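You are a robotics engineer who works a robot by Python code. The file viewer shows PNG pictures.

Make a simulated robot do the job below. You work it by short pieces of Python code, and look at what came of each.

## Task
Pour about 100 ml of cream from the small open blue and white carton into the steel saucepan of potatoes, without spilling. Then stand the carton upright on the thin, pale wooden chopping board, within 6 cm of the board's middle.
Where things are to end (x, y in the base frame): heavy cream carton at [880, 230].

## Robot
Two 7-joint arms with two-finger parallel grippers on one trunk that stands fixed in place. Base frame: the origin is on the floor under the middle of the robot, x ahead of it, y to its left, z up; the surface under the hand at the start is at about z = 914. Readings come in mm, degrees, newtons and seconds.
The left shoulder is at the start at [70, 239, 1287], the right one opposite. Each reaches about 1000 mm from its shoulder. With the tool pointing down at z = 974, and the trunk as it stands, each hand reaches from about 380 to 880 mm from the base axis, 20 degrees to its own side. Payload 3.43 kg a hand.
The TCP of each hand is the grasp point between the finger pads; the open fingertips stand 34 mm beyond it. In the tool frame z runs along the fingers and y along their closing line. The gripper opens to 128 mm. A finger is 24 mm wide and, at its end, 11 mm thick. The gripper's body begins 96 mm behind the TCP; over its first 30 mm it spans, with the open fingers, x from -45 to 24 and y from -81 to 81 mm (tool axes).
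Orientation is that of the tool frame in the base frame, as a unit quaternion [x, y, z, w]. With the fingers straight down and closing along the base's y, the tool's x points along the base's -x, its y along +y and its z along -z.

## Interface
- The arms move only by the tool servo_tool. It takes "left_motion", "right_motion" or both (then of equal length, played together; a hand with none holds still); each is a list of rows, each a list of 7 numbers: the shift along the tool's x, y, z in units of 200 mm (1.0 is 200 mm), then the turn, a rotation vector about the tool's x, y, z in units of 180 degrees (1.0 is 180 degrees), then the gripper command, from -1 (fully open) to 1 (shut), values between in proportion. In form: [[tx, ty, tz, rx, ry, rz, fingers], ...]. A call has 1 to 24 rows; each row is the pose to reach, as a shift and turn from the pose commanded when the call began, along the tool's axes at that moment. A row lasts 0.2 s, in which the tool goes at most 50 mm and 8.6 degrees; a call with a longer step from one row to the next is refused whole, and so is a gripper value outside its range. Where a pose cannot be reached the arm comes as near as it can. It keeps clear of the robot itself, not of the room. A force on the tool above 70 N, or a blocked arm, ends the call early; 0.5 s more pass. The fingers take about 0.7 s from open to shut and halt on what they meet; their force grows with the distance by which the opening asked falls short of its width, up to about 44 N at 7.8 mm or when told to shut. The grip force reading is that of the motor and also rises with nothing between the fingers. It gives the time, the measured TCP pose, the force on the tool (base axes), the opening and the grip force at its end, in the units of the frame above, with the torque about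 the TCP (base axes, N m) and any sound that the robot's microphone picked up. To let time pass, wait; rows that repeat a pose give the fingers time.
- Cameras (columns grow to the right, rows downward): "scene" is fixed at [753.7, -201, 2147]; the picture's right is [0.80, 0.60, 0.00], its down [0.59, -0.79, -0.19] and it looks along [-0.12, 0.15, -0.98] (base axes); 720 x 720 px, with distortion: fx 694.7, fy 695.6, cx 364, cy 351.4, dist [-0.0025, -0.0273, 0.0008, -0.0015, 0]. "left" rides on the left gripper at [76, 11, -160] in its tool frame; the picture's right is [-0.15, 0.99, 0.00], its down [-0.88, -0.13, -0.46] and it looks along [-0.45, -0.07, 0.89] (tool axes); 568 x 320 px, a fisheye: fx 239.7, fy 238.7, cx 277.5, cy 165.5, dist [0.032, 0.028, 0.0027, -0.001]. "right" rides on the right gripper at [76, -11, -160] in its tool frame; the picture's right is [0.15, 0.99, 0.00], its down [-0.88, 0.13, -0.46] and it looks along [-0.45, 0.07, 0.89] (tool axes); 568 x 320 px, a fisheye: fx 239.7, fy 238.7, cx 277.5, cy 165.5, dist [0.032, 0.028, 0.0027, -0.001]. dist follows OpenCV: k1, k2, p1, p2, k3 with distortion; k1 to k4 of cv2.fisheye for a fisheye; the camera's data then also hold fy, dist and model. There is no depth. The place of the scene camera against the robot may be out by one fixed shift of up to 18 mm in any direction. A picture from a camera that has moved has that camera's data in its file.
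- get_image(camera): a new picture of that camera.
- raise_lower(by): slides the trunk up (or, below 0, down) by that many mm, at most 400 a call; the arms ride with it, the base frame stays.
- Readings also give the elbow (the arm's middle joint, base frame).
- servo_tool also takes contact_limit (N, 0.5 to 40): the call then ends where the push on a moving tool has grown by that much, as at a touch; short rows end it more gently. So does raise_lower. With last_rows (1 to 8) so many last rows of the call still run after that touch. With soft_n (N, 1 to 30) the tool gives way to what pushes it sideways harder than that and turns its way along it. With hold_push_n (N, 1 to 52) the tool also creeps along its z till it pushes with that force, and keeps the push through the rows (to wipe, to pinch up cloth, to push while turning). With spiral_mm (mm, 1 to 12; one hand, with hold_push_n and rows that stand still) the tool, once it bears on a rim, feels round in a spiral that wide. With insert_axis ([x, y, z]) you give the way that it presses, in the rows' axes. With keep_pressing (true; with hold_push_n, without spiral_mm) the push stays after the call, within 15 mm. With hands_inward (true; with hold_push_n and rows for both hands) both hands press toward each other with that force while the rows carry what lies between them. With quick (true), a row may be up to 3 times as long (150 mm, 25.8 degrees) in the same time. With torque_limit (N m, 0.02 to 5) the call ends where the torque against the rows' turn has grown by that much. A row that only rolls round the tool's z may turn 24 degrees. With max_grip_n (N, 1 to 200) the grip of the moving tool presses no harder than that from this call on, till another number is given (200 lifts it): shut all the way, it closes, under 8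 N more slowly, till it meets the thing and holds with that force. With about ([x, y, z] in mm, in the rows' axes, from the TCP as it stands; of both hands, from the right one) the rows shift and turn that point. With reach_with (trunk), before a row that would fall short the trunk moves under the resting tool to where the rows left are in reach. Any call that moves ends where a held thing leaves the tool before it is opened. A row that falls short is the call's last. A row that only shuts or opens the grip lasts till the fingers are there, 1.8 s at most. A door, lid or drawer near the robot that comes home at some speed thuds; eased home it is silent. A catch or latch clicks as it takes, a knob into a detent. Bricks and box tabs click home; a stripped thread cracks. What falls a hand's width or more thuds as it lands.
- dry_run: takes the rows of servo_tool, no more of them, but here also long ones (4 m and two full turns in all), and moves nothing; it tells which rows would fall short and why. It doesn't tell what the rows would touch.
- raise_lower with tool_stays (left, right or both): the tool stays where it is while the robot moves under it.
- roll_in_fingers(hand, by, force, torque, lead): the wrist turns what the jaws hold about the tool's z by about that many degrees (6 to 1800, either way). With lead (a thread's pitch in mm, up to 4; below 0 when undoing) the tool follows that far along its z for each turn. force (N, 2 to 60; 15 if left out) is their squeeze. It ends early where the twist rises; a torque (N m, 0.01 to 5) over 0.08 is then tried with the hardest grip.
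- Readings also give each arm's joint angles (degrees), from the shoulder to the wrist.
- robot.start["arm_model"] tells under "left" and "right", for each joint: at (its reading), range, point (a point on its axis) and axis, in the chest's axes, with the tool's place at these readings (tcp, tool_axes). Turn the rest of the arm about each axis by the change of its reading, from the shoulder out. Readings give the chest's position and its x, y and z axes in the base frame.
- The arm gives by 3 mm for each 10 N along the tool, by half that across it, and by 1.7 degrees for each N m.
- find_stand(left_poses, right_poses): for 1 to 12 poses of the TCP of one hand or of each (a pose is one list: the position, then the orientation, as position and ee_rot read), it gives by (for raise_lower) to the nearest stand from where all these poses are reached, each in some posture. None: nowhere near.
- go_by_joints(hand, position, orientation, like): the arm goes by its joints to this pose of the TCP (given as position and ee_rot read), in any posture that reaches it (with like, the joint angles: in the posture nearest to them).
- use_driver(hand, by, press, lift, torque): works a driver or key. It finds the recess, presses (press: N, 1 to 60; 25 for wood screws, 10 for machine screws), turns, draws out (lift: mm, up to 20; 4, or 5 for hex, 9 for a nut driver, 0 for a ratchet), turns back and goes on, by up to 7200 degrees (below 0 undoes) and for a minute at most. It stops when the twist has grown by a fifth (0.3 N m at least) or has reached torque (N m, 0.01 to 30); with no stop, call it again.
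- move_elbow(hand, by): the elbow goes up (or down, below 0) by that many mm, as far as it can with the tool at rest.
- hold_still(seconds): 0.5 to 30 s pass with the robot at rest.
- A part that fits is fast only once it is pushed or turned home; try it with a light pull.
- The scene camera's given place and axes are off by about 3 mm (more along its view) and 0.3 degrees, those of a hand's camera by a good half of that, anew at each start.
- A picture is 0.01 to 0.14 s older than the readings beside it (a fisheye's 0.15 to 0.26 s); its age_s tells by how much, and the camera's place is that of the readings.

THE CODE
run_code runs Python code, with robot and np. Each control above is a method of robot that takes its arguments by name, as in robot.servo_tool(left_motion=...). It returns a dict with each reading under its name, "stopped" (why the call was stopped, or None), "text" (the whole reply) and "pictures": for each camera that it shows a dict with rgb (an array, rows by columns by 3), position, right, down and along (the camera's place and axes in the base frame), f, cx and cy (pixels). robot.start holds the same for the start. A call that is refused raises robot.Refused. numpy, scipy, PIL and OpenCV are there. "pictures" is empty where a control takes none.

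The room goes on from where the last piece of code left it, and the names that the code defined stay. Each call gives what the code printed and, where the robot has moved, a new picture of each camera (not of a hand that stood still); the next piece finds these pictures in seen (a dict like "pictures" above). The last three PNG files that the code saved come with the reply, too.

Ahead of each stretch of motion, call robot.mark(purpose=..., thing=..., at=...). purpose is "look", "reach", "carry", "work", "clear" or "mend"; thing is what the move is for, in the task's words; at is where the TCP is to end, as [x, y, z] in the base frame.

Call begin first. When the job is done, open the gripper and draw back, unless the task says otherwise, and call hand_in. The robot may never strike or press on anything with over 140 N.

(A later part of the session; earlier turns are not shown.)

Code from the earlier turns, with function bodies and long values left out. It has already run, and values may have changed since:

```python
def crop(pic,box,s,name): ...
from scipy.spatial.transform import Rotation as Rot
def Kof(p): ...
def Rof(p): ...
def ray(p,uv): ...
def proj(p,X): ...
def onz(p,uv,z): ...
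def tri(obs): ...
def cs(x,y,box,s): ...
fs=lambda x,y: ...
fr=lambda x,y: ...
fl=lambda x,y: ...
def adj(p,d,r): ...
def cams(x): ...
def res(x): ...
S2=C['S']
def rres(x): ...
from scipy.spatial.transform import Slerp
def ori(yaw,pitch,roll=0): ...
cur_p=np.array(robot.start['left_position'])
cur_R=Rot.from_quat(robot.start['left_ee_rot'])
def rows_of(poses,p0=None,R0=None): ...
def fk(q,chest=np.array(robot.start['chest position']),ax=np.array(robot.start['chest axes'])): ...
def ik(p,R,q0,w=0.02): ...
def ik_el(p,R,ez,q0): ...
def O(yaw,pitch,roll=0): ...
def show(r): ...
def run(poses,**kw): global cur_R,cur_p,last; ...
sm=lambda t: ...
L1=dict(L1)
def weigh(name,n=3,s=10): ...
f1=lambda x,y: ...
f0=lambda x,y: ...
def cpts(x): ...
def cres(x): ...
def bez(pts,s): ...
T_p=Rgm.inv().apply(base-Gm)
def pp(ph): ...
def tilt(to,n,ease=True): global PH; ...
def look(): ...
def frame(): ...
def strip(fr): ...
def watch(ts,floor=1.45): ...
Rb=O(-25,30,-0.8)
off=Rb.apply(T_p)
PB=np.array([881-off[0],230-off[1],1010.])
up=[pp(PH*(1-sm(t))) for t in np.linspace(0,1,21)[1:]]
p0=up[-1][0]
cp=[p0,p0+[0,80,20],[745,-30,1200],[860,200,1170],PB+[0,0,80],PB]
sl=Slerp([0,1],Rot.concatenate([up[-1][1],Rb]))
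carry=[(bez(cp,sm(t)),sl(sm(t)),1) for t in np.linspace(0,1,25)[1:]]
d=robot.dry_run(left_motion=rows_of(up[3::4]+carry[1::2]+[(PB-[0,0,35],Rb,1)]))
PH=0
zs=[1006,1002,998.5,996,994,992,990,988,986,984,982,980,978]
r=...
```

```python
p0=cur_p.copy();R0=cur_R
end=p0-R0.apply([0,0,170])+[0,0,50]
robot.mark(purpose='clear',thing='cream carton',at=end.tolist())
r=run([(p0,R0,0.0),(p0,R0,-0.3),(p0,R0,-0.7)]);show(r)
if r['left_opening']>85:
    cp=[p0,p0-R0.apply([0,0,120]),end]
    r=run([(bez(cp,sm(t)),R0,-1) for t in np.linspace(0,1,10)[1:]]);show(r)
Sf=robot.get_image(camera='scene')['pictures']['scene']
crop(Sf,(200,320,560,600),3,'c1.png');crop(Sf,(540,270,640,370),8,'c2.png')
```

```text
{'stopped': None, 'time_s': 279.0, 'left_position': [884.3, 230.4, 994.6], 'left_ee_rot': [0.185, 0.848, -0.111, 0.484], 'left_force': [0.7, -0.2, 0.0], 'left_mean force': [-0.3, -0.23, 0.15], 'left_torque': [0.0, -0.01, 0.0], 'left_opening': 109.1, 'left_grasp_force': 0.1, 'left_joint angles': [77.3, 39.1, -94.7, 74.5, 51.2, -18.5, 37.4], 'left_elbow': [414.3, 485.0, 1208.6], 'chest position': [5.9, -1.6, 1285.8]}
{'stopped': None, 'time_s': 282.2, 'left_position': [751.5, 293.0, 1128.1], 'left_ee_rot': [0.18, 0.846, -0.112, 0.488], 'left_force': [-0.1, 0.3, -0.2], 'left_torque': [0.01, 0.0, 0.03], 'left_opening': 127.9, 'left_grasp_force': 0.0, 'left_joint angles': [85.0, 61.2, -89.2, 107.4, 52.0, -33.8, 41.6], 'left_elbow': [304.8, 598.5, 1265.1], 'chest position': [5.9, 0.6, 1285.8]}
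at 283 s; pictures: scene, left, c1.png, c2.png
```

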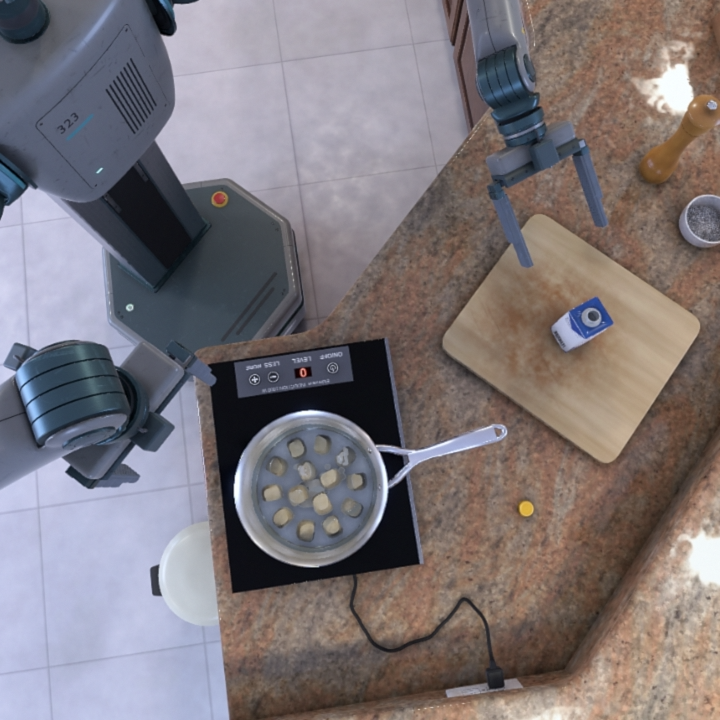

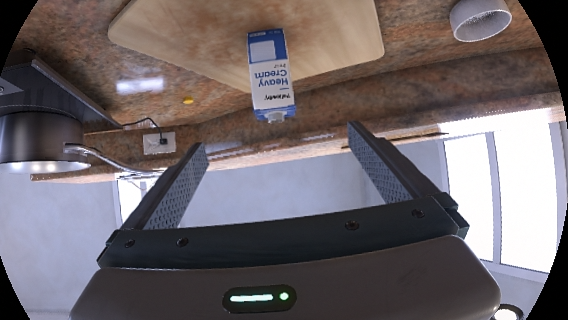

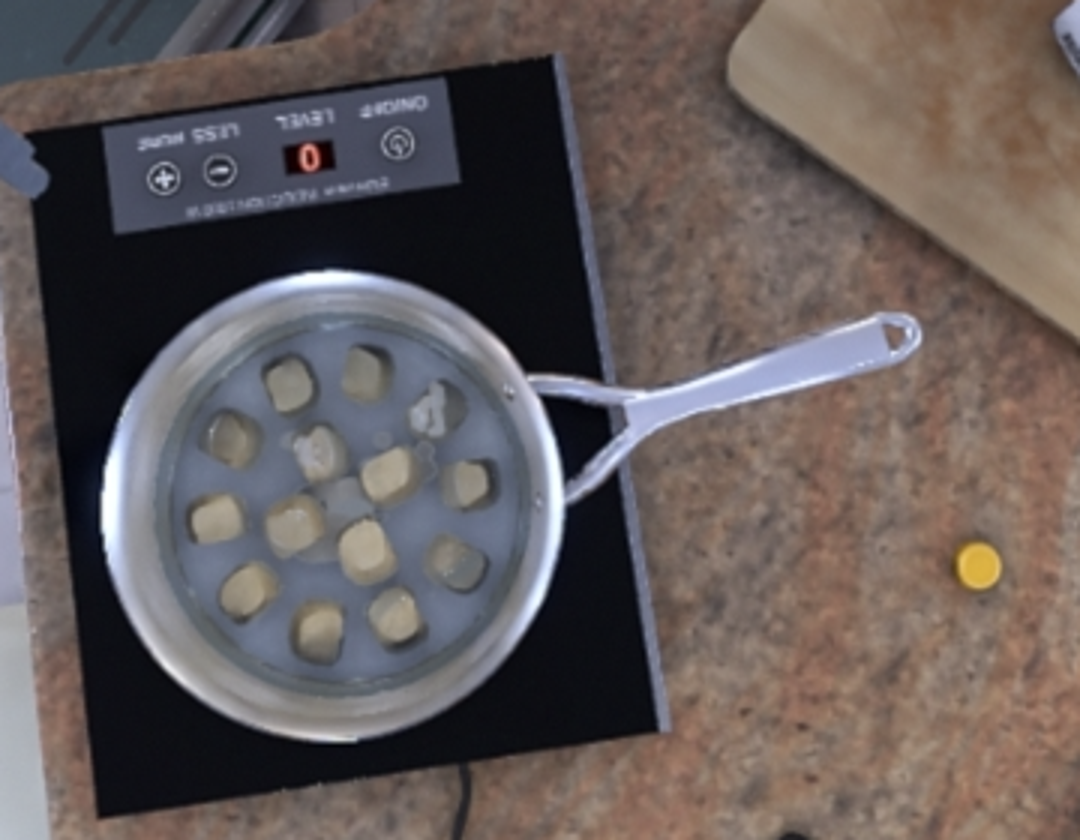

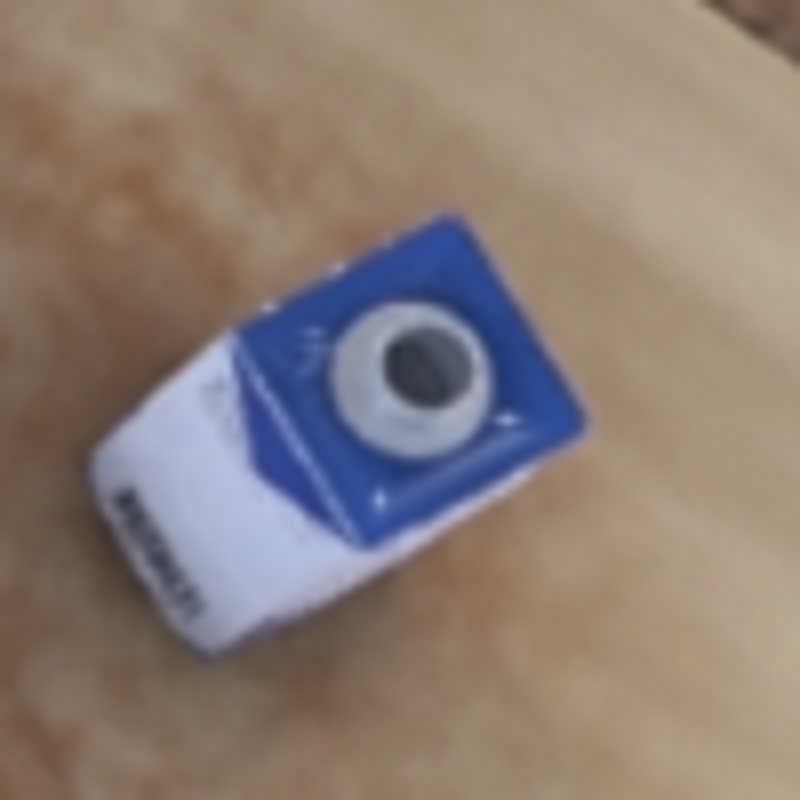

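```python
print(tri([(S2,cs(428,366,(540,270),8)),(seen['left'],(276,121))]))
```

```text
(array([ 878.05,  227.5 , 1063.3 ]), [np.float64(0.695234724657406), np.float64(0.6952347246577041)])
at 283 s; pictures: none, as the robot has not moved
```

Request:
hand_in()

```text
Handed in.
```

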